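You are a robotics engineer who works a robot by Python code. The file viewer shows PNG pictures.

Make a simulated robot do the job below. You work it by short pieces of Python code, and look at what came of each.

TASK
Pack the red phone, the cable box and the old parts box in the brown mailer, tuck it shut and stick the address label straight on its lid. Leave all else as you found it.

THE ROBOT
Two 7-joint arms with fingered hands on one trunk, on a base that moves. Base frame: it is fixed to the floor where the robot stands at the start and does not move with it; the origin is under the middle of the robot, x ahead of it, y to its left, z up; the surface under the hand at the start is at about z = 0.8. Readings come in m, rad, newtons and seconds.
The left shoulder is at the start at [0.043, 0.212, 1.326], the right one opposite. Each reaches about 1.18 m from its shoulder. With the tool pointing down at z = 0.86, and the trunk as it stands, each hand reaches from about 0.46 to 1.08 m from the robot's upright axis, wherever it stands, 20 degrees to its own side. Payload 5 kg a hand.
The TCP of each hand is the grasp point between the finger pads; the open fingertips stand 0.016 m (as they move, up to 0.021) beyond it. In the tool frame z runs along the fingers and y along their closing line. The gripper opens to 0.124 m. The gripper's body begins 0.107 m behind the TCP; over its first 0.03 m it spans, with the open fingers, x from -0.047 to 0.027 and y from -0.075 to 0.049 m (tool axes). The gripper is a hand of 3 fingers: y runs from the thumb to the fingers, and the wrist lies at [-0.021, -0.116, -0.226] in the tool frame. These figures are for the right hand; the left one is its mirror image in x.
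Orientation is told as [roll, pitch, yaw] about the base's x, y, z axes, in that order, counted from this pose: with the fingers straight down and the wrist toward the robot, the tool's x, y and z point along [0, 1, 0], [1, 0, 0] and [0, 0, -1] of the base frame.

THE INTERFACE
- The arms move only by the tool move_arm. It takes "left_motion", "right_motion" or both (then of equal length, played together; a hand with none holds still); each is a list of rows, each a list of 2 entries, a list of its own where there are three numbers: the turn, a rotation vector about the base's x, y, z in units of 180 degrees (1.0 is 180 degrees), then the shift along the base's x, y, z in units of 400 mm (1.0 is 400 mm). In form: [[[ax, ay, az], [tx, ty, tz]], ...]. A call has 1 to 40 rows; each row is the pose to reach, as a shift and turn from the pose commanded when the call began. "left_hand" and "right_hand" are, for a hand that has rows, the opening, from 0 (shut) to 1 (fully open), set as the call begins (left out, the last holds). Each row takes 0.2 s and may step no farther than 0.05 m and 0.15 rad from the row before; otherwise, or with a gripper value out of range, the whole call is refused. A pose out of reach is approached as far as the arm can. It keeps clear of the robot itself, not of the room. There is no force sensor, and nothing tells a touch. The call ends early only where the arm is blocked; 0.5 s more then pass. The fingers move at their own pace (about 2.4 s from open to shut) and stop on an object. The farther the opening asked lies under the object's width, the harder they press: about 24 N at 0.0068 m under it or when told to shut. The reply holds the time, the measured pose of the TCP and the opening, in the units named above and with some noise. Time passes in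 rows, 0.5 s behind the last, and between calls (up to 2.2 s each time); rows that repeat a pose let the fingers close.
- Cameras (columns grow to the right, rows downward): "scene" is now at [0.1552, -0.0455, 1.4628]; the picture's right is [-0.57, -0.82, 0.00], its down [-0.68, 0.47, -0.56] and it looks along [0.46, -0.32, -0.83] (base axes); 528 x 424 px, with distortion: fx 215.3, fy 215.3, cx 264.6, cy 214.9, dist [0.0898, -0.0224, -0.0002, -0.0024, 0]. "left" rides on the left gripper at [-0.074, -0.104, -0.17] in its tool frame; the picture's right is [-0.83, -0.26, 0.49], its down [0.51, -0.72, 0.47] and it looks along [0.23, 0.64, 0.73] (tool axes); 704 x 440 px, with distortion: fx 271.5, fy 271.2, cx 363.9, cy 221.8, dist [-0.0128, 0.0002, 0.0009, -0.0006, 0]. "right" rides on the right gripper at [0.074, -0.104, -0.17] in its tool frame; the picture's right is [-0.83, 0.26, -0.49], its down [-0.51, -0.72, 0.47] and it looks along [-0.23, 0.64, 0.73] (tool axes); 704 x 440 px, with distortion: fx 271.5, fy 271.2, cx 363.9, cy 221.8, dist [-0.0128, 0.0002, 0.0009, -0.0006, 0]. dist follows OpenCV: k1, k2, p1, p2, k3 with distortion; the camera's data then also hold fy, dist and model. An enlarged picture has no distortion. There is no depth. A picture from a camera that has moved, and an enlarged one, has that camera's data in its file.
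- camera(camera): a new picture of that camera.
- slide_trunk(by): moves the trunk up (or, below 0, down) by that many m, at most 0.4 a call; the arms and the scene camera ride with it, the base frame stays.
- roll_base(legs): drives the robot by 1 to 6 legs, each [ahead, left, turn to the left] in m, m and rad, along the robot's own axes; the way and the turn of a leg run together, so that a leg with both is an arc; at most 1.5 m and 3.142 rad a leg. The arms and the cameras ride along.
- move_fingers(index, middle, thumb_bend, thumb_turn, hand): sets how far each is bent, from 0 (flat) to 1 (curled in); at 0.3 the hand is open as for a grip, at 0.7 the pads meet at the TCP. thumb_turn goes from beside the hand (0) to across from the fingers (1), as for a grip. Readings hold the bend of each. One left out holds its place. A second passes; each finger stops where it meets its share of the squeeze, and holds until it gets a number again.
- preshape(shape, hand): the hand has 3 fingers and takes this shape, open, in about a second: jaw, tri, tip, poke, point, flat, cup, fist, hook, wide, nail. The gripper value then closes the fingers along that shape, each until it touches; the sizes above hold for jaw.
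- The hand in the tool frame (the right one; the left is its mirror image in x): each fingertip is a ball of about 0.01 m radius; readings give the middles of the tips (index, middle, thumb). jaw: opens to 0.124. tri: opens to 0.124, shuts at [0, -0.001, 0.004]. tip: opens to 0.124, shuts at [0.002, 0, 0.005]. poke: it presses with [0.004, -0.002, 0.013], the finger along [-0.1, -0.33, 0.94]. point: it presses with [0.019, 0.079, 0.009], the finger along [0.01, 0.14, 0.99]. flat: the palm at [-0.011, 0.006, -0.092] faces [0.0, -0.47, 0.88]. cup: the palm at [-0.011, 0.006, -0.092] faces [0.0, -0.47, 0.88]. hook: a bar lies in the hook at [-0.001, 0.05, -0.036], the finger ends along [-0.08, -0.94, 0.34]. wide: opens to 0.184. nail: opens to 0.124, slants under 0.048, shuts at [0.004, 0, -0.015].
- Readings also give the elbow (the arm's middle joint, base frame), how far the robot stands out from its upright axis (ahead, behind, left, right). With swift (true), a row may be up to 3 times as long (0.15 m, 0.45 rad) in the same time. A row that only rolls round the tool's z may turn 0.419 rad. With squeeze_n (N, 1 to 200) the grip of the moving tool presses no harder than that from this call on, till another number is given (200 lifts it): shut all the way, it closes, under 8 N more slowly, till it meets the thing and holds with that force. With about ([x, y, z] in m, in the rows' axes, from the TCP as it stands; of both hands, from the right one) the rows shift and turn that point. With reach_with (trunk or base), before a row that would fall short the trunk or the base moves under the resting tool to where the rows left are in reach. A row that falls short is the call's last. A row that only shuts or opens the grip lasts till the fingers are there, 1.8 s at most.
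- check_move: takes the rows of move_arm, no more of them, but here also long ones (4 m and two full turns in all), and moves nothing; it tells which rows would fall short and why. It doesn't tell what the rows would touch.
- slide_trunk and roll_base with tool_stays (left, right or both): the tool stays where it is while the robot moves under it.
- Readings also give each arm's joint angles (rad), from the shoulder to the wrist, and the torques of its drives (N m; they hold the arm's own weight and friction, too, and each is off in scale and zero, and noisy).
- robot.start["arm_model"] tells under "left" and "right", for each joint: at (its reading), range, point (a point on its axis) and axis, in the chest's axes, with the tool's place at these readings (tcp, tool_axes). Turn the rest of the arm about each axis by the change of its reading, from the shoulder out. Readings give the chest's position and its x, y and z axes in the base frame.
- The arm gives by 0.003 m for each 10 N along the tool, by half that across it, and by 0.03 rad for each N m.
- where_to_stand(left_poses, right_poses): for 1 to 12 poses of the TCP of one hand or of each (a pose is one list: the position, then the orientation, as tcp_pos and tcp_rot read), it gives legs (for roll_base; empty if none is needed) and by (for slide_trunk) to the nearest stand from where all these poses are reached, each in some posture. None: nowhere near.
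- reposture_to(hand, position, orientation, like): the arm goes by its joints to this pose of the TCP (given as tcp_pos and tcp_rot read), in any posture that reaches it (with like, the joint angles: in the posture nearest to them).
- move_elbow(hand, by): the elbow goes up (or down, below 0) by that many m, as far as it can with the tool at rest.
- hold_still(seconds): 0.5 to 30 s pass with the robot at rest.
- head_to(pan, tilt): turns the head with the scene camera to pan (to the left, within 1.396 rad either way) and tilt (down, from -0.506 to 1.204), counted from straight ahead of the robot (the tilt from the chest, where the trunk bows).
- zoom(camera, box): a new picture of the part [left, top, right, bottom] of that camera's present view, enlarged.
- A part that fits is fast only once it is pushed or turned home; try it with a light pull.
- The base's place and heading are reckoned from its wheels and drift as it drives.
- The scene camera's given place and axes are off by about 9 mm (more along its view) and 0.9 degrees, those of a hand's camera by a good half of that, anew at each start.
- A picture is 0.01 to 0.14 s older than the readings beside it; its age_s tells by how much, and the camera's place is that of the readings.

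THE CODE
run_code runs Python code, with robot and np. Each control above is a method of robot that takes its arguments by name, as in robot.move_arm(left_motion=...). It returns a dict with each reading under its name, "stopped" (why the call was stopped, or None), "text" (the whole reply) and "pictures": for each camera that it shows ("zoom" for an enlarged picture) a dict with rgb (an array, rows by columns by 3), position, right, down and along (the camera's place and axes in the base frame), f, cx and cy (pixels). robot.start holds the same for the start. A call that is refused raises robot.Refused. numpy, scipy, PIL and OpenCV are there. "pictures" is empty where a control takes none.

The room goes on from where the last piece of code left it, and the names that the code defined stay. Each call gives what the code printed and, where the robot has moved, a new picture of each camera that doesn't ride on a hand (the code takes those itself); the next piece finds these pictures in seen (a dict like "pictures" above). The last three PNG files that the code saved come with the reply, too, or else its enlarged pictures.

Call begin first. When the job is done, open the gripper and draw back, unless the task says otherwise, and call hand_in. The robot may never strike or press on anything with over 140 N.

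Request:
begin()

```text
The code runs in /workdir/runs/start0.
time_s: 0.0
left_tcp_pos: [0.6656, 0.0374, 0.9999]
left_tcp_rot: [-0.001, -0.001, -0.001]
left_gripper_width: 0.1235
left_shape: jaw
left_bend: [0.3, 0.3, 0.3, 0.97]
left_fingertips: [[-0.0089, 0.0711, 0.0035], [0.0155, 0.0713, 0.0049], [-0.0004, -0.0719, 0.0021]]
left_joint angles: [1.201, 0.56, -0.995, 2.054, 0.508, -1.686, 1.08]
left_joint torques: [37.61, 1.79, 14.33, 9.48, -0.87, 1.26, 0.27]
left_elbow: [0.3842, 0.4411, 1.0776]
right_tcp_pos: [0.6113, -0.5655, 0.9865]
right_tcp_rot: [-0.001, 0.001, -0.001]
right_gripper_width: 0.1235
right_shape: jaw
right_bend: [0.3, 0.3, 0.3, 0.97]
right_fingertips: [[0.009, 0.0713, 0.0038], [-0.017, 0.072, 0.0052], [0.0006, -0.0713, 0.0016]]
right_joint angles: [0.023, 1.571, 0.038, 1.888, 1.199, -0.737, 0.483]
right_joint torques: [18.21, 36.17, 20.83, 4.7, -0.51, 1.04, -0.28]
right_elbow: [0.0753, -0.6879, 1.3172]
trunk travel left (down, up): [-0.511, 0.053]
robot x, y, heading: [0.0005, -0.0016, 0.007]
stands out: [0.761, 0.26, 0.531, 0.763]
chest position: [0.0242, -0.0008, 1.3313]
chest axes: [[0.9522, 0.0, -0.3054], [0.0, 1.0, 0.0], [0.3054, 0.0, 0.9522]]
head pan, tilt: [-0.606, 0.979]
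at 0 s; pictures: scene
```

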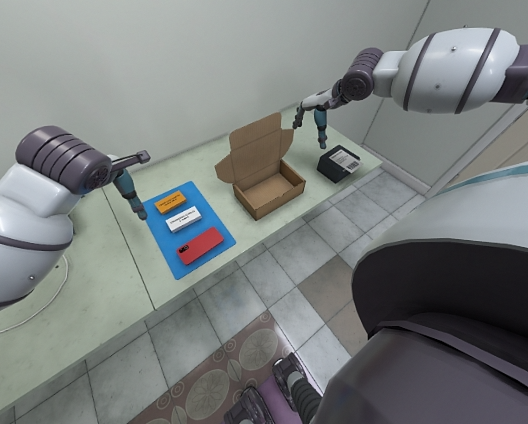

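```python
from PIL import Image
import cv2, json
print(robot.start.keys())
print({k:(v if k!='rgb' else v.shape) for k,v in robot.start['pictures']['scene'].items()})
print(robot.start['arm_model'])
z=robot.zoom(camera='scene',box=[135,170,245,290]); Image.fromarray(z['pictures']['zoom']['rgb']).save('a.png')
z=robot.zoom(camera='scene',box=[205,100,325,230]); Image.fromarray(z['pictures']['zoom']['rgb']).save('b.png')
z=robot.zoom(camera='scene',box=[300,125,390,200]); Image.fromarray(z['pictures']['zoom']['rgb']).save('c.png')
print(z['text'])
```

```text
dict_keys(['stopped', 'text', 'time_s', 'left_tcp_pos', 'left_tcp_rot', 'left_gripper_width', 'left_shape', 'left_bend', 'left_fingertips', 'left_joint angles', 'left_joint torques', 'left_elbow', 'right_tcp_pos', 'right_tcp_rot', 'right_gripper_width', 'right_shape', 'right_bend', 'right_fingertips', 'right_joint angles', 'right_joint torques', 'right_elbow', 'trunk travel left (down, up)', 'robot x, y, heading', 'stands out', 'chest position', 'chest axes', 'head pan, tilt', 'pictures', 'arm_model'])
{'position': array([ 0.1552, -0.0455,  1.4628]), 'right': array([-0.5695, -0.822 ,  0.    ]), 'down': array([-0.6825,  0.4729, -0.5574]), 'along': array([ 0.4581, -0.3174, -0.8303]), 'f': 215.3, 'cx': 264.6, 'cy': 214.9, 'fy': 215.3, 'dist': array([ 0.0898, -0.0224, -0.0002, -0.0024,  0.    ]), 'model': 'radial', 'age_s': 0.043, 'rgb': (424, 528, 3)}
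{'left': {'at': [1.20009, 0.56077, -0.99554, 2.05373, 0.50807, -1.68546, 1.08036], 'range': [[-1.15192, 2.96706], [-0.40143, 2.56563], [-2.56563, 2.56563], [0.03491, 2.51327], [-2.86234, 2.86234], [-2.00713, 2.00713], [-3.00197, 3.00197]], 'point': [[0.02, 0.1279, 0.0], [0.02, 0.2117, 0.0], [0.1333, 0.288, -0.044], [0.4196, 0.4406, -0.1344], [0.4799, 0.3219, -0.075], [0.5328, 0.0587, 0.0596], [0.5778, 0.0587, 0.0279]], 'axis': [[0.0, -1.0, 0.0], [0.3623, 0.0, 0.9321], [-0.7893, -0.5318, 0.3068], [-0.0343, -0.4607, -0.8869], [-0.1764, 0.8763, -0.4484], [-0.5086, -0.4711, -0.7207], [-0.817, 0.0, 0.5766]], 'slides': [False, False, False, False, False, False, False], 'tcp': [0.712, 0.0374, -0.1197], 'tool_axes': [[-0.0001, 1.0, 0.0], [0.9522, 0.0001, 0.3055], [0.3055, 0.0, -0.9522]]}, 'right': {'at': [0.02251, 1.57045, 0.0391, 1.88827, 1.19974, -0.73635, 0.48328], 'range': [[-1.15192, 2.96706], [-0.40143, 2.56563], [-2.56563, 2.56563], [0.03491, 2.51327], [-2.86234, 2.86234], [-2.00713, 2.00713], [-3.00197, 3.00197]], 'point': [[0.02, -0.128, 0.0], [0.02, -0.2117, 0.0], [0.02, -0.3553, 0.0], [0.0558, -0.6901, 0.0021], [0.201, -0.6801, 0.011], [0.4858, -0.5864, 0.0286], [0.5307, -0.5864, -0.0031]], 'axis': [[0.0, -1.0, 0.0], [-0.9997, 0.0, -0.0226], [0.0, -1.0, -0.0003], [-0.0616, -0.0003, 0.9981], [0.9482, 0.3122, 0.0586], [0.2681, -0.8855, 0.3796], [0.817, 0.0001, -0.5767]], 'slides': [False, False, False, False, False, False, False], 'tcp': [0.6649, -0.565, -0.1507], 'tool_axes': [[-0.0002, 1.0, 0.0], [0.9522, 0.0001, 0.3054], [0.3054, 0.0001, -0.9522]]}}
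5.75 times; it has an f, cx and cy of its own
at 0 s; pictures: a.png, b.png, c.png
```

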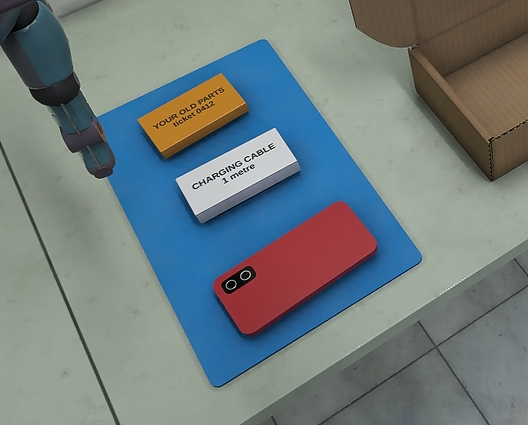

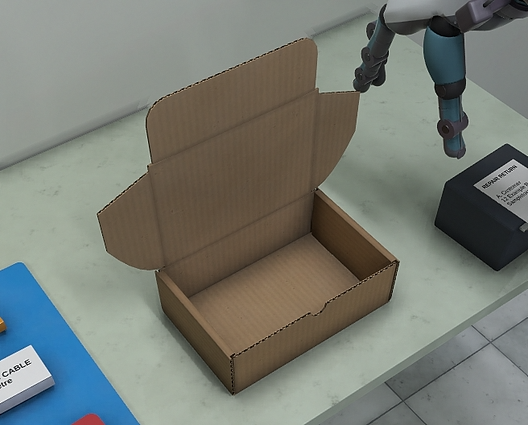

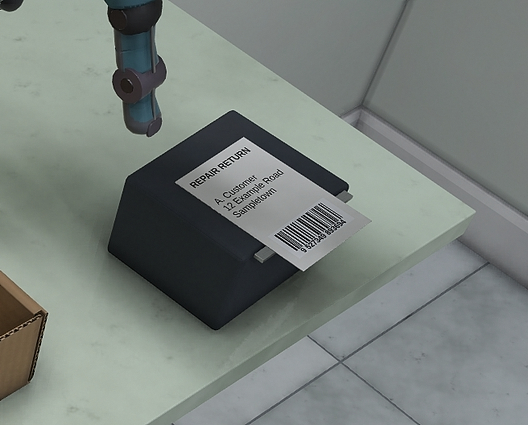

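```python
from scipy.spatial.transform import Rotation as Rot
PICS={}
def cam(name,save=None,key=None):
    p=robot.camera(camera=name)['pictures'][name]
    if save: Image.fromarray(p['rgb']).save(save)
    if key: PICS[key]=p
    return p
def zoom(name,box,save=None,key=None):
    p=robot.zoom(camera=name,box=[int(b) for b in box])['pictures']['zoom']
    if save: Image.fromarray(p['rgb']).save(save)
    if key: PICS[key]=p
    return p
def ray(p,u,v):
    fy=p.get('fy',p['f'])
    K=np.array([[p['f'],0,p['cx']],[0,fy,p['cy']],[0,0,1.]])
    d=p.get('dist',None)
    if d is None: x=(u-p['cx'])/p['f']; y=(v-p['cy'])/fy
    else:
        x,y=cv2.undistortPointsIter(np.array([[[u,v]]],float),K,np.array(d,float),None,None,(3,50,1e-9))[0,0]
    r=np.array(p['right'])*x+np.array(p['down'])*y+np.array(p['along'])
    return np.array(p['position']),r/np.linalg.norm(r)
def onz(p,u,v,z):
    o,r=ray(p,u,v); return o+r*(z-o[2])/r[2]
def onplane(p,u,v,pt,n):
    o,r=ray(p,u,v); return o+r*np.dot(np.array(pt)-o,n)/np.dot(r,n)
def proj(p,X):
    X=np.atleast_2d(X)-np.array(p['position'])
    c=np.stack([X@np.array(p['right']),X@np.array(p['down']),X@np.array(p['along'])],1)
    fy=p.get('fy',p['f'])
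    K=np.array([[p['f'],0,p['cx']],[0,fy,p['cy']],[0,0,1.]])
    d=p.get('dist',None)
    uv,_=cv2.projectPoints(c.reshape(-1,1,3),np.zeros(3),np.zeros(3),K,None if d is None else np.array(d,float))
    return uv.reshape(-1,2)
def tri(obs):
    A=np.zeros((3,3));b=np.zeros(3)
    for p,u,v in obs:
        o,r=ray(p,u,v);M=np.eye(3)-np.outer(r,r);A+=M;b+=M@o
    X=np.linalg.solve(A,b)
    err=[float(np.linalg.norm(np.cross(X-ray(p,u,v)[0],ray(p,u,v)[1]))) for p,u,v in obs]
    return X,np.round(err,4)
np.set_printoptions(precision=4,suppress=True,linewidth=150)
cam('left','a.png','L0');cam('right','b.png','R0');cam('scene',None,'S0')
for k in ['L0','R0']: print({kk:v for kk,v in PICS[k].items() if kk!='rgb'})
```

```text
{'position': array([ 0.5626, -0.0362,  1.1707]), 'right': array([-0.261 , -0.8311, -0.4912]), 'down': array([-0.7204,  0.5063, -0.4738]), 'along': array([ 0.6425,  0.2303, -0.7309]), 'f': 271.5, 'cx': 363.9, 'cy': 221.8, 'fy': 271.2, 'dist': array([-0.0128,  0.0002,  0.0009, -0.0006,  0.    ]), 'model': 'radial', 'age_s': 0.037}
{'position': array([ 0.5089, -0.4911,  1.1546]), 'right': array([ 0.2616, -0.83  ,  0.4927]), 'down': array([-0.7213, -0.5073, -0.4716]), 'along': array([ 0.6414, -0.2319, -0.7314]), 'f': 271.5, 'cx': 363.9, 'cy': 221.8, 'fy': 271.2, 'dist': array([-0.0128,  0.0002,  0.0009, -0.0006,  0.    ]), 'model': 'radial', 'age_s': 0.032}
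at 0 s; pictures: a.png, b.png
```

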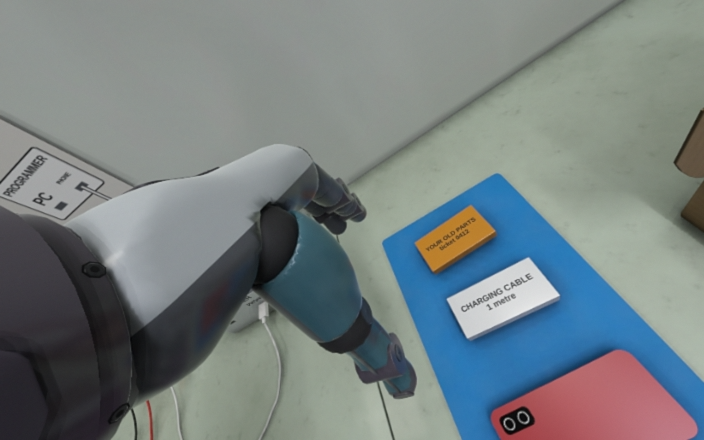

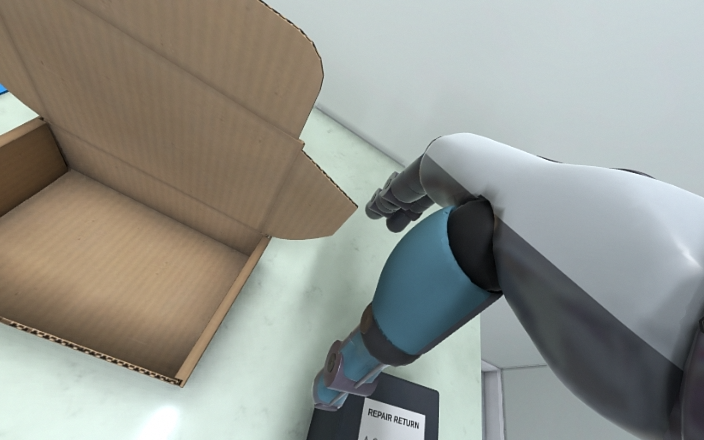

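```python
zoom('left',[370,160,704,440],'a.png','Lz0')
zoom('scene',[135,170,245,290],'b.png','Sz0')
zoom('scene',[205,100,325,230],'c.png','Sz1')
for k in ['Lz0','Sz0','Sz1']: print({kk:(v if kk!='rgb' else v.shape) for kk,v in PICS[k].items()})
```

```text
{'position': array([ 0.5626, -0.0362,  1.1707]), 'right': array([-0.261 , -0.8311, -0.4912]), 'down': array([-0.7204,  0.5063, -0.4738]), 'along': array([ 0.6425,  0.2303, -0.7309]), 'f': 416.1, 'cx': 124.5, 'cy': 97.6, 'age_s': 0.037, 'rgb': (442, 704, 3)}
{'position': array([ 0.1552, -0.0455,  1.4628]), 'right': array([-0.5695, -0.822 ,  0.    ]), 'down': array([-0.6825,  0.4729, -0.5574]), 'along': array([ 0.4581, -0.3174, -0.8303]), 'f': 769.6, 'cx': 522.8, 'cy': 159.5, 'age_s': 0.043, 'rgb': (425, 528, 3)}
{'position': array([ 0.1552, -0.0455,  1.4628]), 'right': array([-0.5695, -0.822 ,  0.    ]), 'down': array([-0.6825,  0.4729, -0.5574]), 'along': array([ 0.4581, -0.3174, -0.8303]), 'f': 718.2, 'cx': 262.2, 'cy': 374.5, 'age_s': 0.043, 'rgb': (425, 528, 3)}
at 0 s; pictures: a.png, b.png, c.png
```

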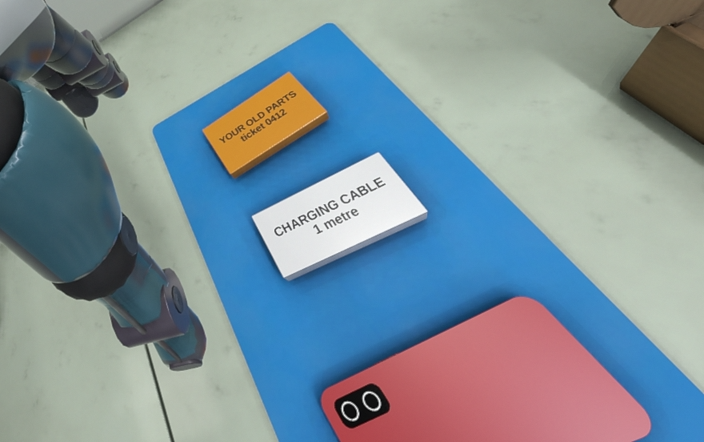

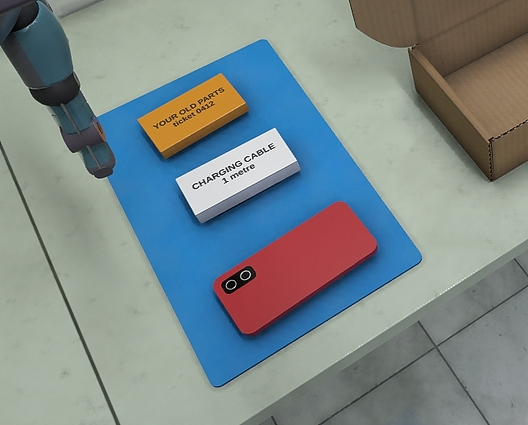

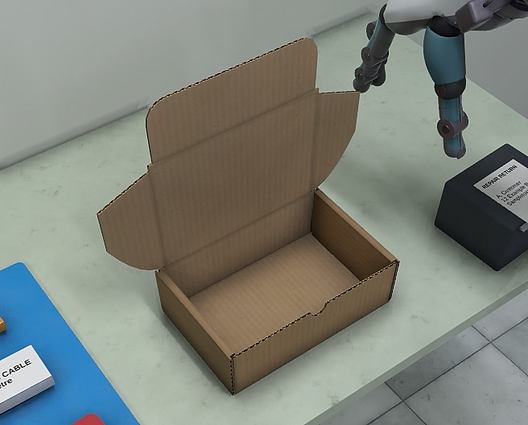

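```python
L=PICS['Lz0'];S=PICS['Sz0'];S1=PICS['Sz1'];R=PICS['R0']
for n,a,b in [('or BL',(202,129),(137,119)),('or BR',(290,71),(221,72)),('or FR',(327,111),(247,104)),('or FL',(230,173),(163,152)),
 ('wh BL',(251,216),(175,179)),('wh BR',(380,152),(276,127)),('wh FR',(428,211),(299,162)),('wh FL',(285,277),(197,215)),('mat BR',(332,22),(265,39)),('cam1',(350,410),(231,284)),('cam2',(372,401),(245,275))]:
    print(n,*tri([(L,*a),(S,*b)]))
for n,a,b in [('FR top',(182,386),(399,261)),('BR top',(268,237),(317,189)),('BL top',(42,118),(160,270)),('wing R tip',(358,207),(359,92)),('wing R root',(303,143),(318,89))]:
    print(n,*tri([(R,*a),(S1,*b)]))
for n,b in [('FL bottom',(234,394)),('FR bottom',(391,298)),('BL bottom',(163,311))]:
    print(n,onz(S1,*b,0.8))
for n,b in [('FL top',(232,356)),('FR top',(399,261)),('BL top',(158,271)),('BR top',(317,189))]:
    print(n,onz(S1,*b,0.86))
```

```text
or BL [0.7873 0.0111 0.8133] [0. 0.]
or BR [ 0.7899 -0.087   0.8219] [0.0008 0.0008]
or FR [ 0.7418 -0.0931  0.8117] [0.0007 0.0007]
or FL [0.7322 0.0049 0.812 ] [0.0013 0.0013]
wh BL [0.6859 0.0052 0.8211] [0.0005 0.0005]
wh BR [ 0.6856 -0.104   0.8237] [0. 0.]
wh FR [ 0.6366 -0.105   0.8183] [0. 0.]
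wh FL [0.6344 0.0029 0.8212] [0.0007 0.0007]
mat BR [ 0.8283 -0.1497  0.802 ] [0.0011 0.0011]
cam1 [0.5521 0.0051 0.8148] [0.0008 0.0008]
cam2 [ 0.5527 -0.0094  0.8155] [0.0005 0.0005]
FR top [ 0.5169 -0.4849  0.8714] [0.0036 0.0036]
BR top [ 0.6661 -0.4806  0.8682] [0.0009 0.0009]
BL top [ 0.6557 -0.256   0.877 ] [0.001 0.001]
wing R tip [ 0.6776 -0.5381  0.9735] [0.0014 0.0014]
wing R root [ 0.6681 -0.4704  1.0101] [0.0022 0.0022]
FL bottom [ 0.5173 -0.259   0.8   ]
FR bottom [ 0.5237 -0.4884  0.8   ]
BL bottom [ 0.6619 -0.254   0.8   ]
FL top [ 0.5243 -0.2635  0.86  ]
FR top [ 0.5268 -0.4911  0.86  ]
BL top [ 0.6689 -0.2595  0.86  ]
BR top [ 0.6742 -0.4866  0.86  ]
at 0 s; pictures: none, as the robot has not moved
```

```python
R0=np.array([[0,1,0],[1,0,0],[0,0,-1.]]).T
def rpy2R(rpy): return Rot.from_euler('xyz',rpy).as_matrix()@R0
def R2rpy(R): return Rot.from_matrix(R@R0.T).as_euler('xyz')
LAST=robot.start
CMD={h:(np.array(LAST[h+'_tcp_pos']),rpy2R([0,0,0])) for h in ['left','right']}
def upd(r):
    global LAST
    LAST=r; return r
def meas(h): return np.array(LAST[h+'_tcp_pos']),rpy2R(LAST[h+'_tcp_rot'])
def sync(h=None):
    for k in ([h] if h else ['left','right']): CMD[k]=meas(k)
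def show(hs=('left','right')):
    for h in hs:
        p,Rm=meas(h); cp,cR=CMD[h]
        print(h,'pos',p,'rpy',np.round(np.degrees(LAST[h+'_tcp_rot']),1),'err mm',np.round((p-cp)*1000,1),'deg',np.round(np.degrees(Rot.from_matrix(Rm@cR.T).as_rotvec()),1),'w',LAST[h+'_gripper_width'],'bend',LAST[h+'_bend'])
    if LAST.get('stopped'): print('STOPPED',LAST['stopped'])
def interp(a,b,n):
    rv=Rot.from_matrix(b[1]@a[1].T).as_rotvec()
    return [(a[0]+(b[0]-a[0])*t,Rot.from_rotvec(rv*t).as_matrix()@a[1]) for t in np.arange(1,n+1)/n]
def nsteps(a,b,step,astep):
    return max(1,int(np.ceil(np.linalg.norm(b[0]-a[0])/step-1e-6)),int(np.ceil(Rot.from_matrix(b[1]@a[1].T).magnitude()/astep-1e-6)))
def torows(h,poses):
    p0,Rc=CMD[h]
    return [[list(map(float,Rot.from_matrix(R@Rc.T).as_rotvec()/np.pi)),list(map(float,(p-p0)/0.4))] for p,R in poses]
def play(left=None,right=None,lh=None,rh=None,**kw):
    n=len(left if left is not None else right)
    for i in range(0,n,40):
        a=dict(kw)
        if left is not None: a['left_motion']=torows('left',left[i:i+40])
        if right is not None: a['right_motion']=torows('right',right[i:i+40])
        if lh is not None and i==0: a['left_hand']=float(lh)
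        if rh is not None and i==0: a['right_hand']=float(rh)
        r=upd(robot.move_arm(**a))
        if left is not None: CMD['left']=left[i:i+40][-1]
        if right is not None: CMD['right']=right[i:i+40][-1]
        if r['stopped']:
            print('STOPPED:',r['stopped']); print(r['text'][:600])
            if left is not None: sync('left')
            if right is not None: sync('right')
            raise RuntimeError('stopped')
    return r
def P(h,pos=None,rpy=None,R=None,d=None):
    p,Rc=CMD[h]
    if pos is not None: p=np.array(pos,float)
    if d is not None: p=p+np.array(d,float)
    if rpy is not None: Rc=rpy2R(np.radians(rpy))
    if R is not None: Rc=R
    return (p,Rc)
def path(h,targets,step=0.035,astep=0.12):
    out=[];cur=CMD[h]
    for t in targets:
        out+=interp(cur,t,nsteps(cur,t,step,astep));cur=t
    return out
def go(h,pos=None,rpy=None,R=None,d=None,step=0.035,astep=0.12,grip=None,hold=0,**kw):
    ps=path(h,[P(h,pos,rpy,R,d)],step,astep); ps+= [ps[-1]]*hold
    return play(**{h:ps,('lh' if h=='left' else 'rh'):grip},**kw)
def go2(tl,tr,step=0.035,astep=0.12,**kw):
    n=max(nsteps(CMD['left'],tl,step,astep),nsteps(CMD['right'],tr,step,astep))
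    return play(left=interp(CMD['left'],tl,n),right=interp(CMD['right'],tr,n),**kw)
def check(h,targets):
    r=robot.check_move(**{h+'_motion':torows(h,targets)}); print(r['text']); return r
zoom('scene',[312,138,368,190],'a.png','Sz2')
zoom('right',[280,340,480,440],'b.png','Rz2')
zoom('scene',[170,220,230,270],'c.png','Sz3')
```

```text
at 0 s; pictures: a.png, b.png, c.png
```

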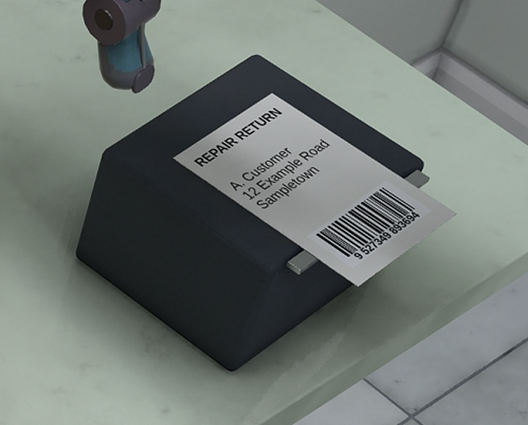

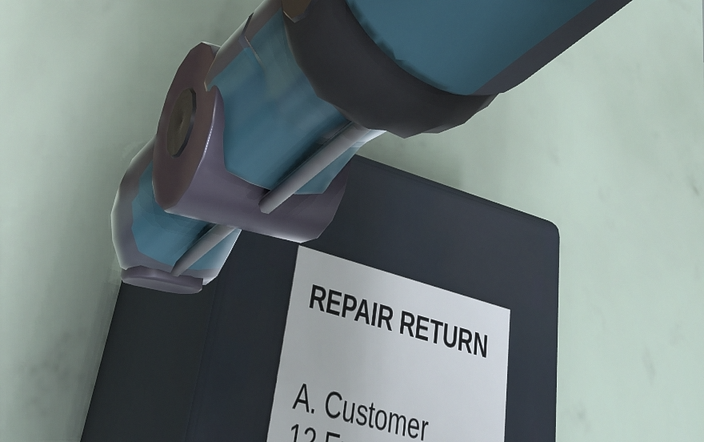

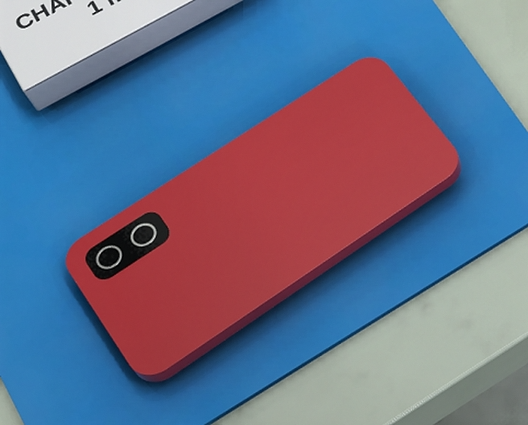

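```python
ims=[]
for i,(pan,tilt) in enumerate([(0.6,0.7),(0,0.7),(-1.2,0.6),(-0.4,0.75)]):
    r=upd(robot.head_to(pan=pan,tilt=tilt)); p=r['pictures']['scene']; PICS['H%d'%i]=p; ims.append(p['rgb'])
Image.fromarray(np.vstack([np.hstack(ims[:2]),np.hstack(ims[2:])])).save('a.png')
print(r['text'])
```

```text
Traceback (most recent call last):
  File "code6", line 4, in <module>
    r=upd(robot.head_to(pan=pan,tilt=tilt)); p=r['pictures']['scene']; PICS['H%d'%i]=p; ims.append(p['rgb'])
                                               ~~~~~~~~~~~~~^^^^^^^^^
KeyError: 'scene'
at 2 s; pictures: scene
```

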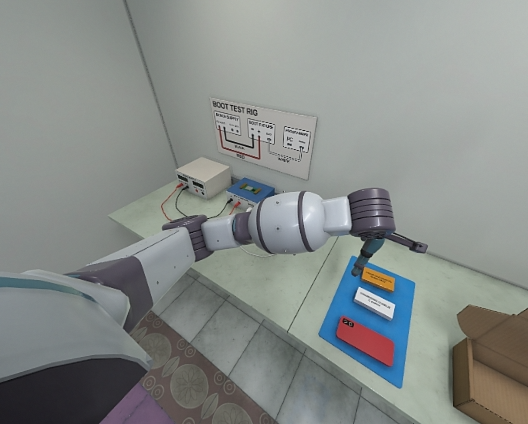

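```python
ims=[]
for i,(pan,tilt) in enumerate([(0,0.7),(-1.35,0.7),(-0.9,0.3),(-0.4,0.7)]):
    r=upd(robot.head_to(pan=pan,tilt=tilt)); p=cam('scene',None,'H%d'%i); ims.append(p['rgb'])
Image.fromarray(np.vstack([np.hstack(ims[:2]),np.hstack(ims[2:])])).save('a.png')
print(r['text'])
```

```text
time_s: 7.7
left_tcp_pos: [0.6655, 0.0374, 0.9999]
left_tcp_rot: [-0.001, -0.001, -0.001]
left_gripper_width: 0.1235
left_shape: jaw
left_bend: [0.3, 0.3, 0.3, 0.97]
left_fingertips: [[-0.0089, 0.0711, 0.0035], [0.0155, 0.0713, 0.0049], [-0.0004, -0.0719, 0.0021]]
left_joint angles: [1.201, 0.56, -0.995, 2.054, 0.508, -1.686, 1.08]
left_joint torques: [38.07, 1.59, 14.66, 9.23, -0.94, 1.18, 0.32]
left_elbow: [0.3842, 0.4411, 1.0776]
right_tcp_pos: [0.6113, -0.5655, 0.9865]
right_tcp_rot: [-0.001, 0.001, -0.001]
right_gripper_width: 0.1237
right_shape: jaw
right_bend: [0.3, 0.3, 0.3, 0.97]
right_fingertips: [[0.009, 0.0713, 0.0038], [-0.017, 0.072, 0.0052], [0.0006, -0.0713, 0.0016]]
right_joint angles: [0.023, 1.571, 0.038, 1.888, 1.199, -0.737, 0.483]
right_joint torques: [18.06, 36.02, 19.75, 4.62, -0.56, 1.15, -0.05]
right_elbow: [0.0753, -0.6879, 1.3172]
trunk travel left (down, up): [-0.511, 0.053]
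robot x, y, heading: [0.0005, -0.0016, 0.007]
stands out: [0.761, 0.26, 0.531, 0.763]
chest position: [0.0241, -0.0008, 1.3313]
chest axes: [[0.9522, 0.0, -0.3054], [0.0, 1.0, 0.0], [0.3054, 0.0, 0.9522]]
head pan, tilt: [-0.401, 0.698]
at 8 s; pictures: scene, a.png
```

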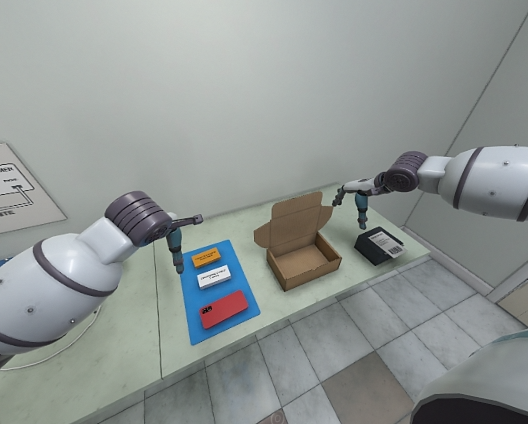

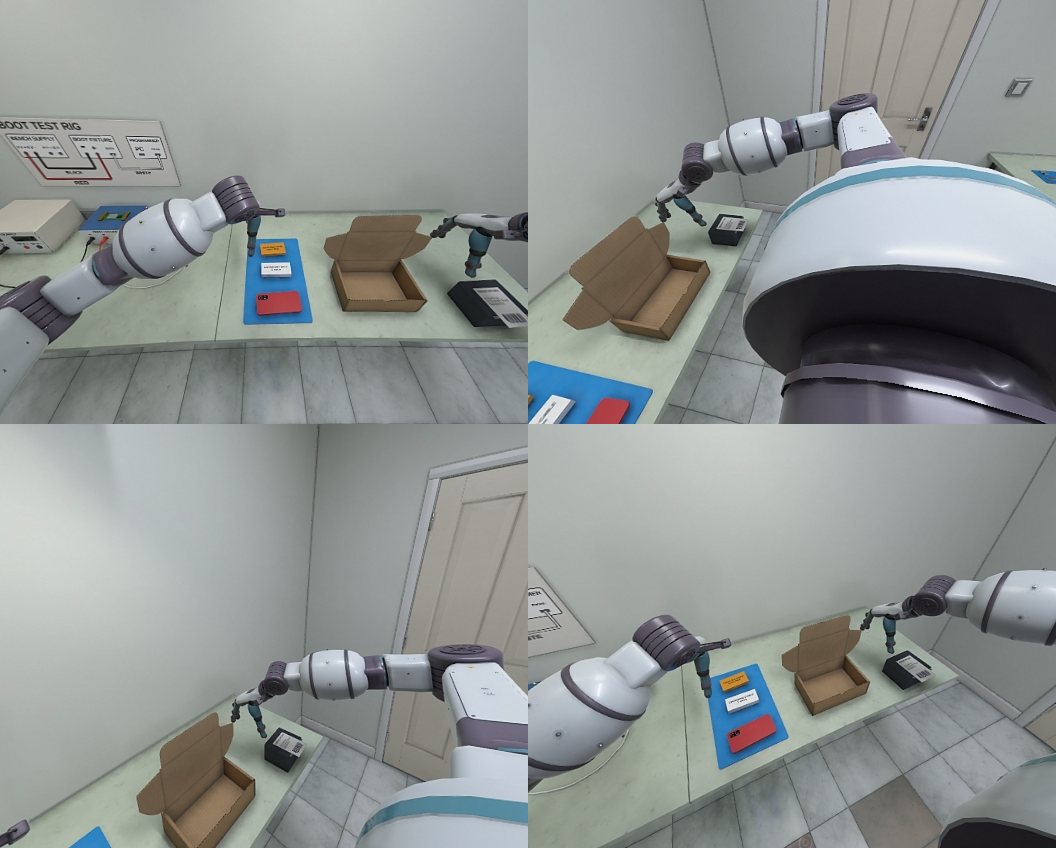

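```python
H=PICS
print('right wall floor',onz(H['H2'],340,758-424,0),onz(H['H2'],420,790-424,0),onz(H['H1'],800-528,212,0))
print('bench back',onz(H['H0'],300,212,0.8),onz(H['H0'],400,212,0.8))
print('bench front',onz(H['H0'],100,342,0.8),onz(H['H0'],400,340,0.8),'corner',onz(PICS['S0'],382,162,0.8))
```

```text
right wall floor [ 0.5865 -1.6638  0.    ] [ 0.051  -1.7616  0.    ] [ 0.4337 -1.8836  0.    ]
bench back [ 1.0255 -0.1782  0.8   ] [ 1.0248 -0.6648  0.8   ]
bench front [0.4477 0.462  0.8   ] [ 0.4483 -0.3877  0.8   ] corner [ 0.458  -0.8715  0.8   ]
at 8 s; pictures: none, as the robot has not moved
```

```python
go2(P('left',d=[-0.05,0.04,0.06]),P('right',d=[-0.08,-0.06,0.10]))
r=upd(robot.roll_base(legs=[[-0.1,-0.35,0]],tool_stays='both'))
print(r['text'])
upd(robot.head_to(pan=0,tilt=0.6))
show()
```

```text
time_s: 17.3
left_tcp_pos: [0.6177, 0.0787, 1.0611]
left_tcp_rot: [0.0, 0.0, -0.004]
left_gripper_width: 0.1235
left_shape: jaw
left_bend: [0.3, 0.3, 0.3, 0.97]
left_fingertips: [[-0.0089, 0.0711, 0.0035], [0.0155, 0.0713, 0.0049], [-0.0004, -0.0719, 0.0021]]
left_joint angles: [1.077, 1.154, -0.651, 1.864, 0.995, -1.248, 0.555]
left_joint torques: [31.48, 18.78, 17.42, 6.71, -0.3, 1.7, 0.31]
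left_elbow: [0.1146, 0.2949, 1.19]
right_tcp_pos: [0.5294, -0.6217, 1.085]
right_tcp_rot: [-0.001, -0.001, -0.002]
right_gripper_width: 0.1238
right_shape: jaw
right_bend: [0.3, 0.3, 0.3, 0.97]
right_fingertips: [[0.009, 0.0713, 0.0038], [-0.017, 0.072, 0.0052], [0.0006, -0.0713, 0.0016]]
right_joint angles: [-0.471, 2.147, 0.571, 2.208, 1.019, -0.845, 1.384]
right_joint torques: [26.96, 18.45, 16.47, -0.72, -1.26, 0.56, -0.21]
right_elbow: [0.1572, -0.9481, 1.5027]
trunk travel left (down, up): [-0.512, 0.052]
robot x, y, heading: [-0.1001, -0.3435, -0.004]
stands out: [0.812, 0.26, 0.733, 0.697]
chest position: [-0.0761, -0.3461, 1.3334]
chest axes: [[0.9529, -0.0033, -0.3033], [0.0033, 1.0, -0.0004], [0.3033, -0.0006, 0.9529]]
head pan, tilt: [-0.401, 0.698]
left pos [0.6178 0.0778 1.0597] rpy [ 0.   0.  -0.2] err mm [ 2.2  0.4 -0.2] deg [ 0.   0.  -0.2] w 0.1235 bend [0.3, 0.3, 0.3, 0.97]
right pos [ 0.5296 -0.6222  1.0847] rpy [-0.1 -0.1 -0.1] err mm [-1.7  3.3 -1.8] deg [-0.1 -0.1 -0.1] w 0.1238 bend [0.3, 0.3, 0.3, 0.97]
at 19 s; pictures: scene
```

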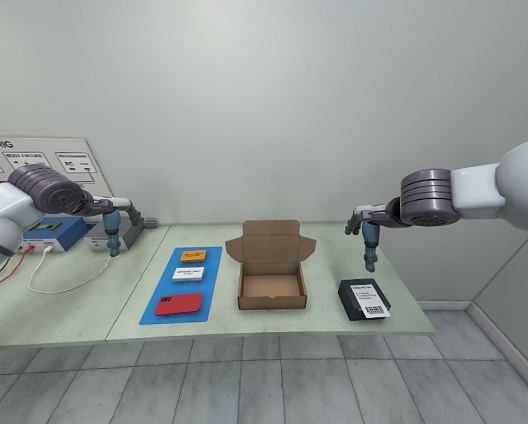

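```python
sync()
CAMT={'left':(np.array([-0.074,-0.104,-0.17]),np.array([[-0.83,-0.26,0.49],[0.51,-0.72,0.47],[0.23,0.64,0.73]]).T),
      'right':(np.array([0.074,-0.104,-0.17]),np.array([[-0.83,0.26,-0.49],[-0.51,-0.72,0.47],[-0.23,0.64,0.73]]).T)}
def lookpose(h,X,rpy,uv,dist):
    R=rpy2R(np.radians(rpy)); t,C=CAMT[h]
    r=C@np.array([(uv[0]-363.9)/271.5,(uv[1]-221.8)/271.5,1]); r/=np.linalg.norm(r)
    return (np.array(X)-R@(t+r*dist),R)
def zoomat(name,X,half,save=None,key=None,base=None):
    p=base or cam(name)
    X=np.array(X,float)
    uv=proj(p,X)[0]; dist=np.dot(X-p['position'],p['along'])
    hp=max(half*p['f']/dist,12)
    H_,W_=p['rgb'].shape[:2]; asp=W_/H_
    b=[max(0,uv[0]-hp*asp),max(0,uv[1]-hp),min(W_,uv[0]+hp*asp),min(H_,uv[1]+hp)]
    return zoom(name,b,save,key)
WB=np.array([0.66,-0.05,0.82]); OB=np.array([0.765,-0.04,0.815]); LB=np.array([0.53,-0.69,0.87])
Lposes=[lookpose('left',WB,*a) for a in [([0,0,0],(500,300),0.36),([0,0,-45],(470,220),0.38),([0,0,-80],(520,300),0.38),([0,-30,-30],(500,250),0.40),([-25,0,0],(560,200),0.4),([0,10,25],(500,330),0.38)]]
for p,R in Lposes: print(p,np.degrees(R2rpy(R)).round())
check('left',Lposes)
```

```text
[0.6695 0.0362 0.9972] [0. 0. 0.]
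[0.6742 0.0895 0.9757] [  0.   0. -45.]
[ 0.7668 -0.0446  1.0176] [  0.   0. -80.]
[0.5977 0.1263 0.9638] [ -0. -30. -30.]
[0.5987 0.2091 0.8857] [-25.   0.   0.]
[0.6921 0.0405 1.0144] [-0. 10. 25.]
every row is in reach
left fingertips at the last pose, as now bent (base frame): [[0.759, 0.063, 0.999], [0.748, 0.085, 0.998], [0.628, 0.011, 1.026]]
at 19 s; pictures: scene
```

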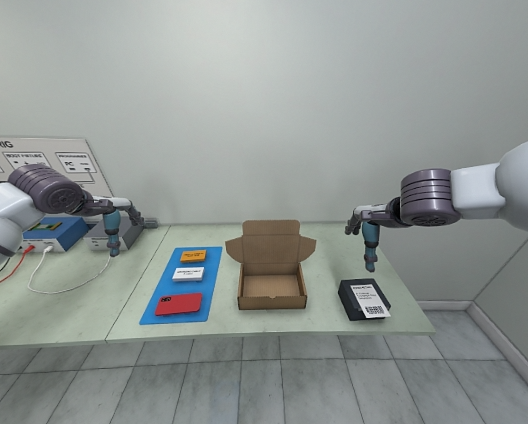

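```python
Lposes=[lookpose('left',WB,*a) for a in [([0,0,0],(500,300),0.36),([0,0,-45],(470,220),0.38),([0,0,-80],(490,260),0.40),([0,-30,-30],(500,250),0.40),([-15,0,0],(520,260),0.42),([0,10,25],(500,330),0.38)]]
for p,R in Lposes: print(p,np.degrees(R2rpy(R)).round())
ims=[]
for i,(p,R) in enumerate(Lposes):
    go('left',p,R=R,hold=2); b=cam('left',None,'CL%d'%i)
    z1=zoomat('left',WB,0.07,key='CLw%d'%i,base=b); z2=zoomat('left',OB,0.07,key='CLo%d'%i,base=b)
    ims.append(cv2.resize(z1['rgb'],(440,275))); show(['left'])
Image.fromarray(np.vstack([np.hstack(ims[:3]),np.hstack(ims[3:])])).save('a.png')
```

```text
[0.6695 0.0362 0.9972] [0. 0. 0.]
[0.6742 0.0895 0.9757] [  0.   0. -45.]
[0.7545 0.0141 1.0193] [  0.   0. -80.]
[0.5977 0.1263 0.9638] [ -0. -30. -30.]
[0.623  0.1399 0.9974] [-15.   0.   0.]
[0.6921 0.0405 1.0144] [-0. 10. 25.]
left pos [0.6687 0.0374 1.0002] rpy [ 0.   0.  -0.2] err mm [-0.8  1.2  3. ] deg [ 0.   0.  -0.2] w 0.1235 bend [0.3, 0.3, 0.3, 0.97]
left pos [0.6739 0.0897 0.9772] rpy [  0.1  -0.2 -45.1] err mm [-0.3  0.2  1.5] deg [-0.1 -0.2 -0.1] w 0.1235 bend [0.3, 0.3, 0.3, 0.97]
left pos [0.7552 0.0162 1.0209] rpy [  0.2   0.  -79.8] err mm [0.7 2.1 1.6] deg [ 0.  -0.2  0.2] w 0.1235 bend [0.3, 0.3, 0.3, 0.97]
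left pos [0.5975 0.1253 0.9656] rpy [  0.2 -30.1 -30.2] err mm [-0.2 -1.   1.8] deg [ 0.1 -0.1 -0.1] w 0.1236 bend [0.3, 0.3, 0.3, 0.97]
left pos [0.6224 0.1404 0.9966] rpy [-14.9   0.    0.3] err mm [-0.6  0.5 -0.8] deg [0.1 0.  0.3] w 0.1236 bend [0.3, 0.3, 0.3, 0.97]
left pos [0.6908 0.0371 1.0155] rpy [ 0.2 10.  25. ] err mm [-1.3 -3.4  1.1] deg [0.2 0.  0. ] w 0.1236 bend [0.3, 0.3, 0.3, 0.97]
at 30 s; pictures: scene, a.png
```

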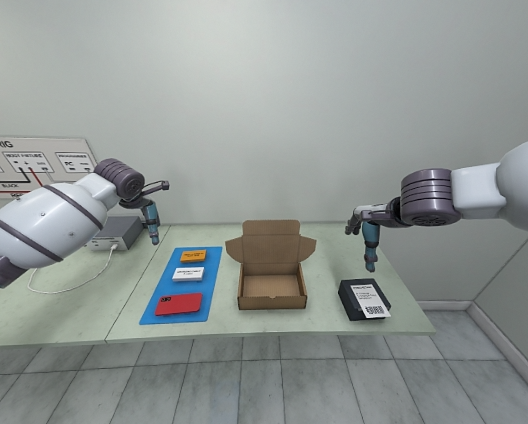

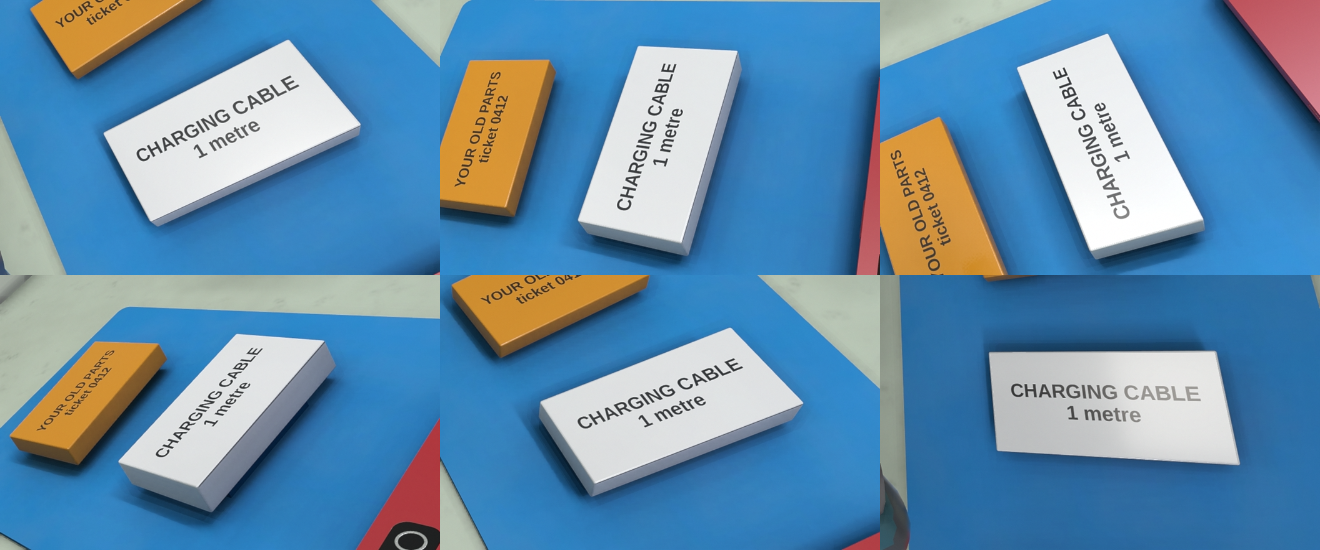

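```python
go('left',[0.62,0.12,1.05],rpy=[0,0,0])
b=cam('scene',None,'S1')
print(tri([(b,367,301),(PICS['S0'],345,160)]))
Rposes=[lookpose('right',LB,*a) for a in [([0,0,0],(204,300),0.36),([0,0,45],(234,220),0.38),([0,0,80],(214,260),0.40),([0,-30,30],(204,250),0.40),([15,0,0],(184,260),0.42),([0,10,-25],(204,330),0.38)]]
for p,R in Rposes: print(p,np.degrees(R2rpy(R)).round())
check('right',Rposes)
```

```text
(array([ 0.5131, -0.6749,  0.875 ]), array([0.0004, 0.0004]))
[ 0.5496 -0.7978  1.0483] [0. 0. 0.]
[ 0.5709 -0.8366  1.0302] [ 0.  0. 45.]
[ 0.6507 -0.7455  1.0716] [ 0.  0. 80.]
[ 0.4887 -0.8811  1.0219] [  0. -30.  30.]
[ 0.5063 -0.9022  1.0416] [15.  0.  0.]
[ 0.561  -0.8052  1.0641] [  0.  10. -25.]
every row is in reach
right fingertips at the last pose, as now bent (base frame): [[0.628, -0.827, 1.048], [0.618, -0.85, 1.047], [0.497, -0.775, 1.075]]
at 32 s; pictures: scene
```

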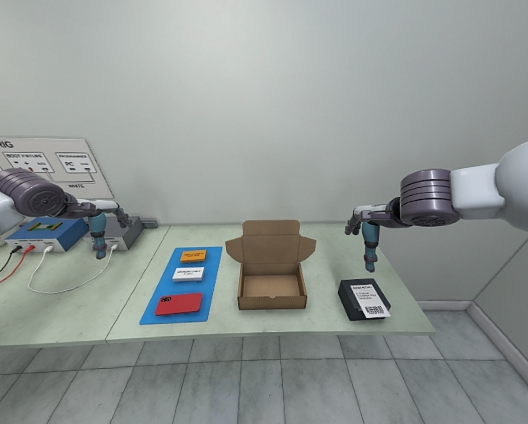

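```python
LB=np.array([0.513,-0.675,0.875])
Rposes=[lookpose('right',LB,*a) for a in [([0,0,0],(204,300),0.34),([0,0,45],(234,220),0.36),([0,0,80],(214,260),0.36),([0,-30,30],(204,250),0.38),([15,0,0],(184,260),0.38),([0,10,-25],(204,330),0.35)]]
ims=[]
for i,(p,R) in enumerate(Rposes):
    go('right',p,R=R,hold=3); b=cam('right',None,'CR%d'%i)
    z1=zoomat('right',LB,0.085,key='CRl%d'%i,base=b)
    ims.append(cv2.resize(z1['rgb'],(440,275))); show(['right'])
Image.fromarray(np.vstack([np.hstack(ims[:3]),np.hstack(ims[3:])])).save('a.png')
```

```text
right pos [ 0.5368 -0.7824  1.0344] rpy [-0.1 -0.1 -0.1] err mm [-0.5 -1.5  0.4] deg [-0.1 -0.1 -0.1] w 0.1238 bend [0.3, 0.3, 0.3, 0.97]
right pos [ 0.5584 -0.8123  1.0188] rpy [ 0.  -0.1 45. ] err mm [0.  0.4 1. ] deg [ 0.1 -0.1  0. ] w 0.1238 bend [0.3, 0.3, 0.3, 0.97]
right pos [ 0.6321 -0.7164  1.0405] rpy [ 0.   0.2 79.8] err mm [ 1.4 -0.4  1.1] deg [-0.2  0.  -0.2] w 0.1238 bend [0.3, 0.3, 0.3, 0.97]
right pos [ 0.4826 -0.856   1.0132] rpy [  0.2 -30.   29.9] err mm [-0.6 -0.6 -1.4] deg [ 0.1  0.1 -0. ] w 0.1238 bend [0.3, 0.3, 0.3, 0.97]
right pos [ 0.502  -0.8693  1.0134] rpy [15.1  0.2 -0.2] err mm [0.5 0.3 0.6] deg [ 0.1  0.2 -0.2] w 0.1238 bend [0.3, 0.3, 0.3, 0.97]
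right pos [ 0.546  -0.789   1.0388] rpy [  0.1  10.  -25. ] err mm [ 1.7 -0.2 -0.3] deg [ 0.  -0.1 -0. ] w 0.1238 bend [0.3, 0.3, 0.3, 0.97]
at 45 s; pictures: scene, a.png
```

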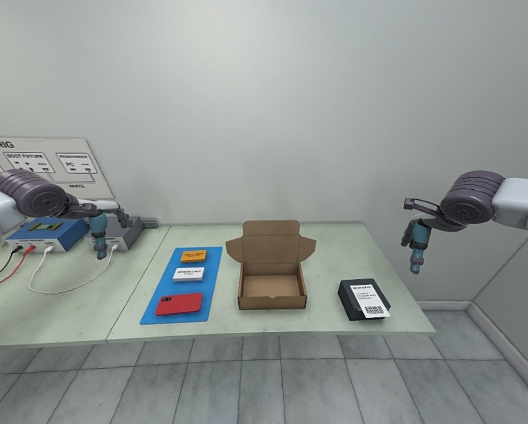

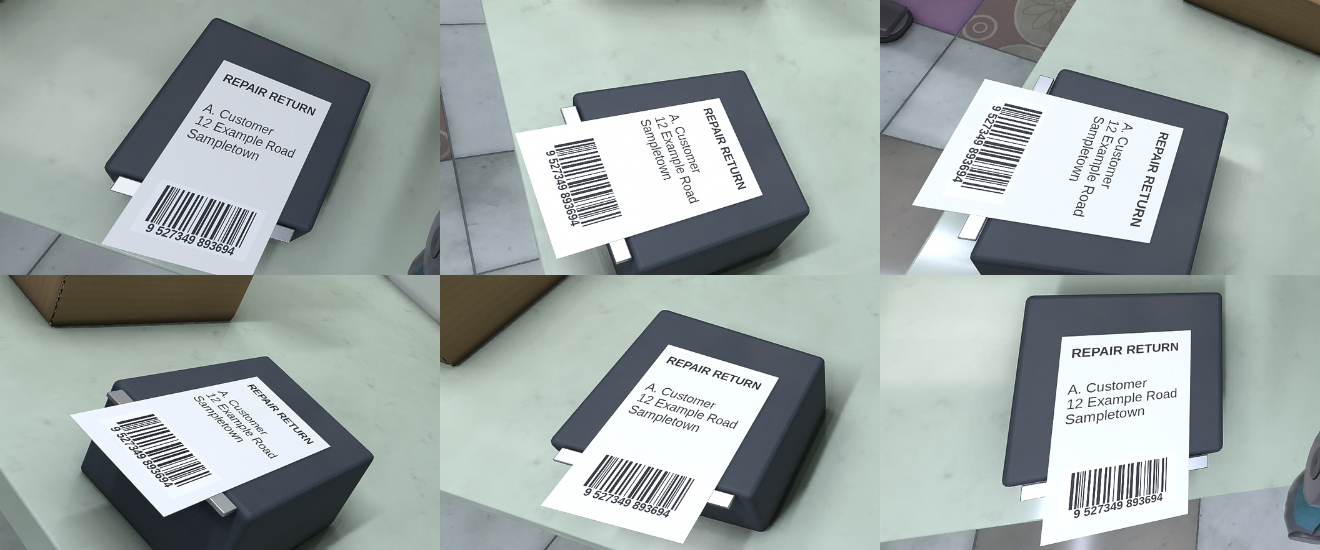

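```python
for i,(pan,tilt) in enumerate([(0.4,0.6),(-0.45,0.7),(0,0.3),(0,0.6)]):
    upd(robot.head_to(pan=pan,tilt=tilt)); upd(robot.hold_still(seconds=0.5)); b=cam('scene',None,'CS%d'%i)
    zoomat('scene',WB,0.09,key='CSw%d'%i,base=b); zoomat('scene',OB,0.09,key='CSo%d'%i,base=b); zoomat('scene',LB,0.10,key='CSl%d'%i,base=b)
def rectify(p,c,ex,ey,w,h,res):
    us,vs=np.meshgrid(np.arange(w),np.arange(h))
    X=np.array(c)+np.outer((us.ravel()-w/2)*res,ex)+np.outer((vs.ravel()-h/2)*res,ey)
    if p.get('dist') is None:
        Y=X-p['position']; zz=Y@p['along']; uv=np.stack([p['f']*(Y@p['right'])/zz+p['cx'],p['f']*(Y@p['down'])/zz+p['cy']],1)
    else: uv=proj(p,X)
    uv=uv.astype(np.float32).reshape(h,w,2)
    return cv2.remap(p['rgb'],uv[...,0],uv[...,1],cv2.INTER_CUBIC),uv
# label plane rough
k=704/440
cs={'TL':[(0,224,60),(1,720-440,98),(2,1184-880,128),(3,258,377-275),(5,1062-880,337-275)],'TR':[(0,332,100),(1,762-440,195),(2,1149-880,243),(3,330,445-275),(5,1191-880,330-275)],'BL':[(0,102,244),(1,515-440,131),(2,985-880,79),(3,70,413-275),(5,1041-880,545-275)],'BR':[(1,552-440,259),(2,912-880,205),(3,164,517-275),(5,1189-880,515-275)]}
LC={}
for n,o in cs.items():
    LC[n],e=tri([(PICS['CRl%d'%i],u*k,v*k) for i,u,v in o]); print(n,LC[n],e)
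```

```text
TL [ 0.5577 -0.6464  0.8722] [0.0009 0.0009 0.004  0.0015 0.0027]
TR [ 0.5639 -0.7231  0.873 ] [0.0029 0.0018 0.0053 0.0023 0.0026]
BL [ 0.4422 -0.6562  0.8725] [0.001  0.0006 0.0049 0.0018 0.0034]
BR [ 0.4473 -0.7337  0.8724] [0.0015 0.0038 0.0018 0.0033]
at 52 s; pictures: scene, 100_zoom.png, 101_zoom.png, 102_zoom.png
```

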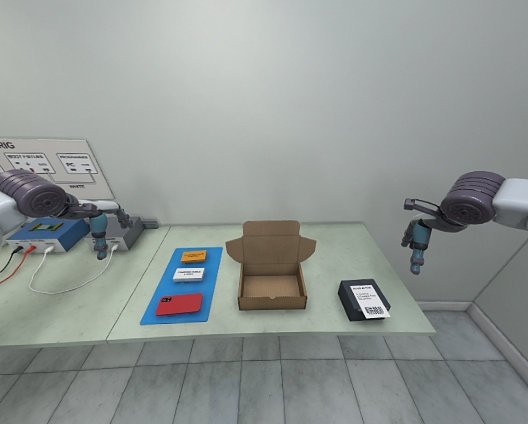

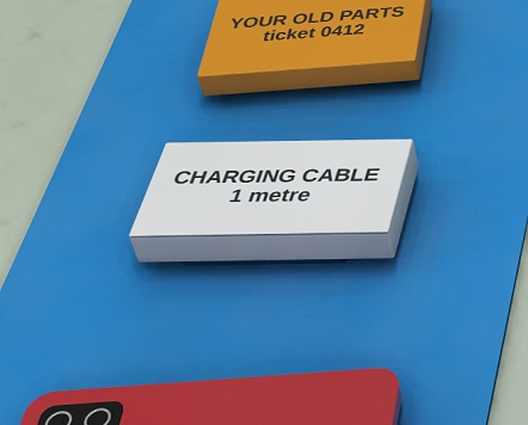

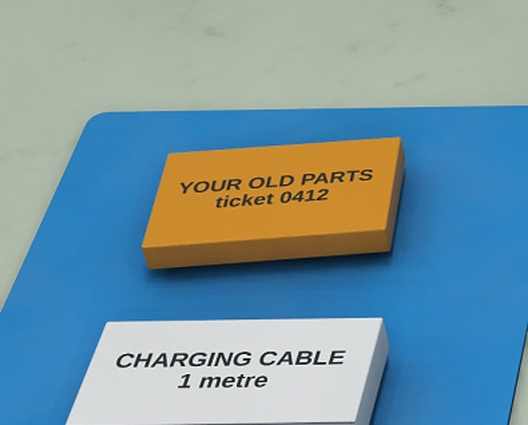

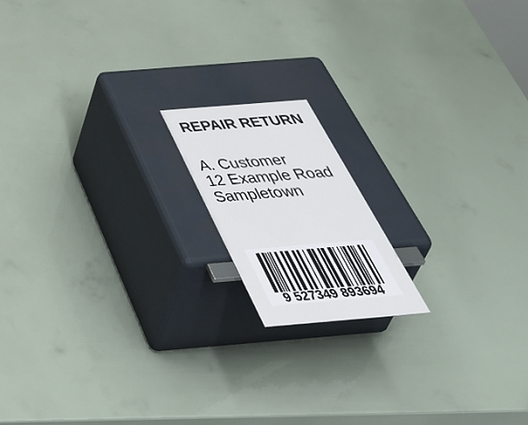

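```python
from scipy.optimize import least_squares
def prep(im):
    g=cv2.cvtColor(im,cv2.COLOR_RGB2GRAY).astype(np.float32)
    g=cv2.GaussianBlur(g,(0,0),1.5); m=cv2.GaussianBlur(g,(0,0),12)
    return (g/(m+5)).astype(np.float32)
def matchset(keys,c,hw,hh,res=0.00025):
    w,h=700,700; ex=np.array([0,-1,0.]);ey=np.array([-1,0,0.])
    recs=[rectify(PICS[k],c,ex,ey,w,h,res) for k in keys]
    ref=prep(recs[0][0]); x0,x1=int(w/2-hw/res),int(w/2+hw/res); y0,y1=int(h/2-hh/res),int(h/2+hh/res)
    T=ref[y0:y1,x0:x1]; pts=np.array([[0.1,0.25],[0.9,0.25],[0.9,0.75],[0.1,0.75]])*[x1-x0,y1-y0]
    out={}
    for k,(im,uv) in zip(keys,recs):
        g=prep(im); s=cv2.matchTemplate(g,T,cv2.TM_CCOEFF_NORMED); _,mx,_,loc=cv2.minMaxLoc(s)
        W=np.array([[1,0,loc[0]],[0,1,loc[1]]],np.float32)
        try: cc,W=cv2.findTransformECC(T,g,W,cv2.MOTION_AFFINE,(3,200,1e-7),None,3)
        except Exception as e: print(k,'fail');continue
        q=pts@W[:,:2].T+W[:,2]
        o=np.array([cv2.getRectSubPix(uv[...,j].copy(),(1,1),(float(a),float(b)))[0,0] for a,b in q for j in (0,1)]).reshape(4,2)
        print(k,round(mx,2),round(cc,3),np.array(loc)-[x0,y0])
        if cc>0.85: out[k]=o
    return out,recs
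Mw,recs=matchset(['CLw%d'%i for i in range(6)]+['CSw%d'%i for i in range(4)],[0.66,-0.045,0.82],0.046,0.016)
a=recs[0][0]
Mo,recs=matchset(['CLo%d'%i for i in range(6)]+['CSo%d'%i for i in range(4)],[0.762,-0.035,0.817],0.042,0.015)
b=recs[0][0]
Ml,recs=matchset(['CRl%d'%i for i in [4,0,1,2,3,5]]+['CSl%d'%i for i in range(4)],[0.503,-0.690,0.872],0.031,0.051)
Image.fromarray(np.hstack([a,b,recs[0][0]])).resize((1260,420)).save('a.png')
```

```text
CLw0 1.0 1.0 [0 0]
CLw1 0.98 0.992 [-3  6]
CLw2 0.97 0.985 [-3 16]
CLw3 0.97 0.989 [ 18 -10]
CLw4 0.96 0.992 [13 -4]
CLw5 0.96 0.973 [-3 -3]
CSw0 0.97 0.988 [-52 -48]
CSw1 0.89 0.989 [ 23 -32]
CSw2 0.96 0.99 [-23 -92]
CSw3 0.95 0.988 [-17 -54]
CLo0 1.0 1.0 [0 0]
CLo1 0.96 0.97 [-6  7]
CLo2 0.95 0.957 [-5 15]
CLo3 0.95 0.976 [15 -8]
CLo4 0.93 0.97 [11 -5]
CLo5 0.98 0.994 [-4 -4]
CSo0 0.94 0.947 [-53 -47]
CSo1 0.89 0.946 [ 22 -29]
CSo2 0.93 0.95 [-23 -94]
CSo3 0.93 0.946 [-18 -53]
CRl4 1.0 1.0 [0 0]
CRl0 0.97 0.995 [6 6]
CRl1 0.96 0.998 [16 11]
CRl2 0.95 0.998 [29 17]
CRl3 0.9 0.996 [4 5]
CRl5 0.96 0.996 [1 0]
CSl0 0.56 0.996 [-43 -48]
CSl1 0.52 0.99 [ 23 -44]
CSl2 0.74 0.995 [ 10 -93]
CSl3 0.58 0.993 [ -8 -60]
at 52 s; pictures: a.png
```

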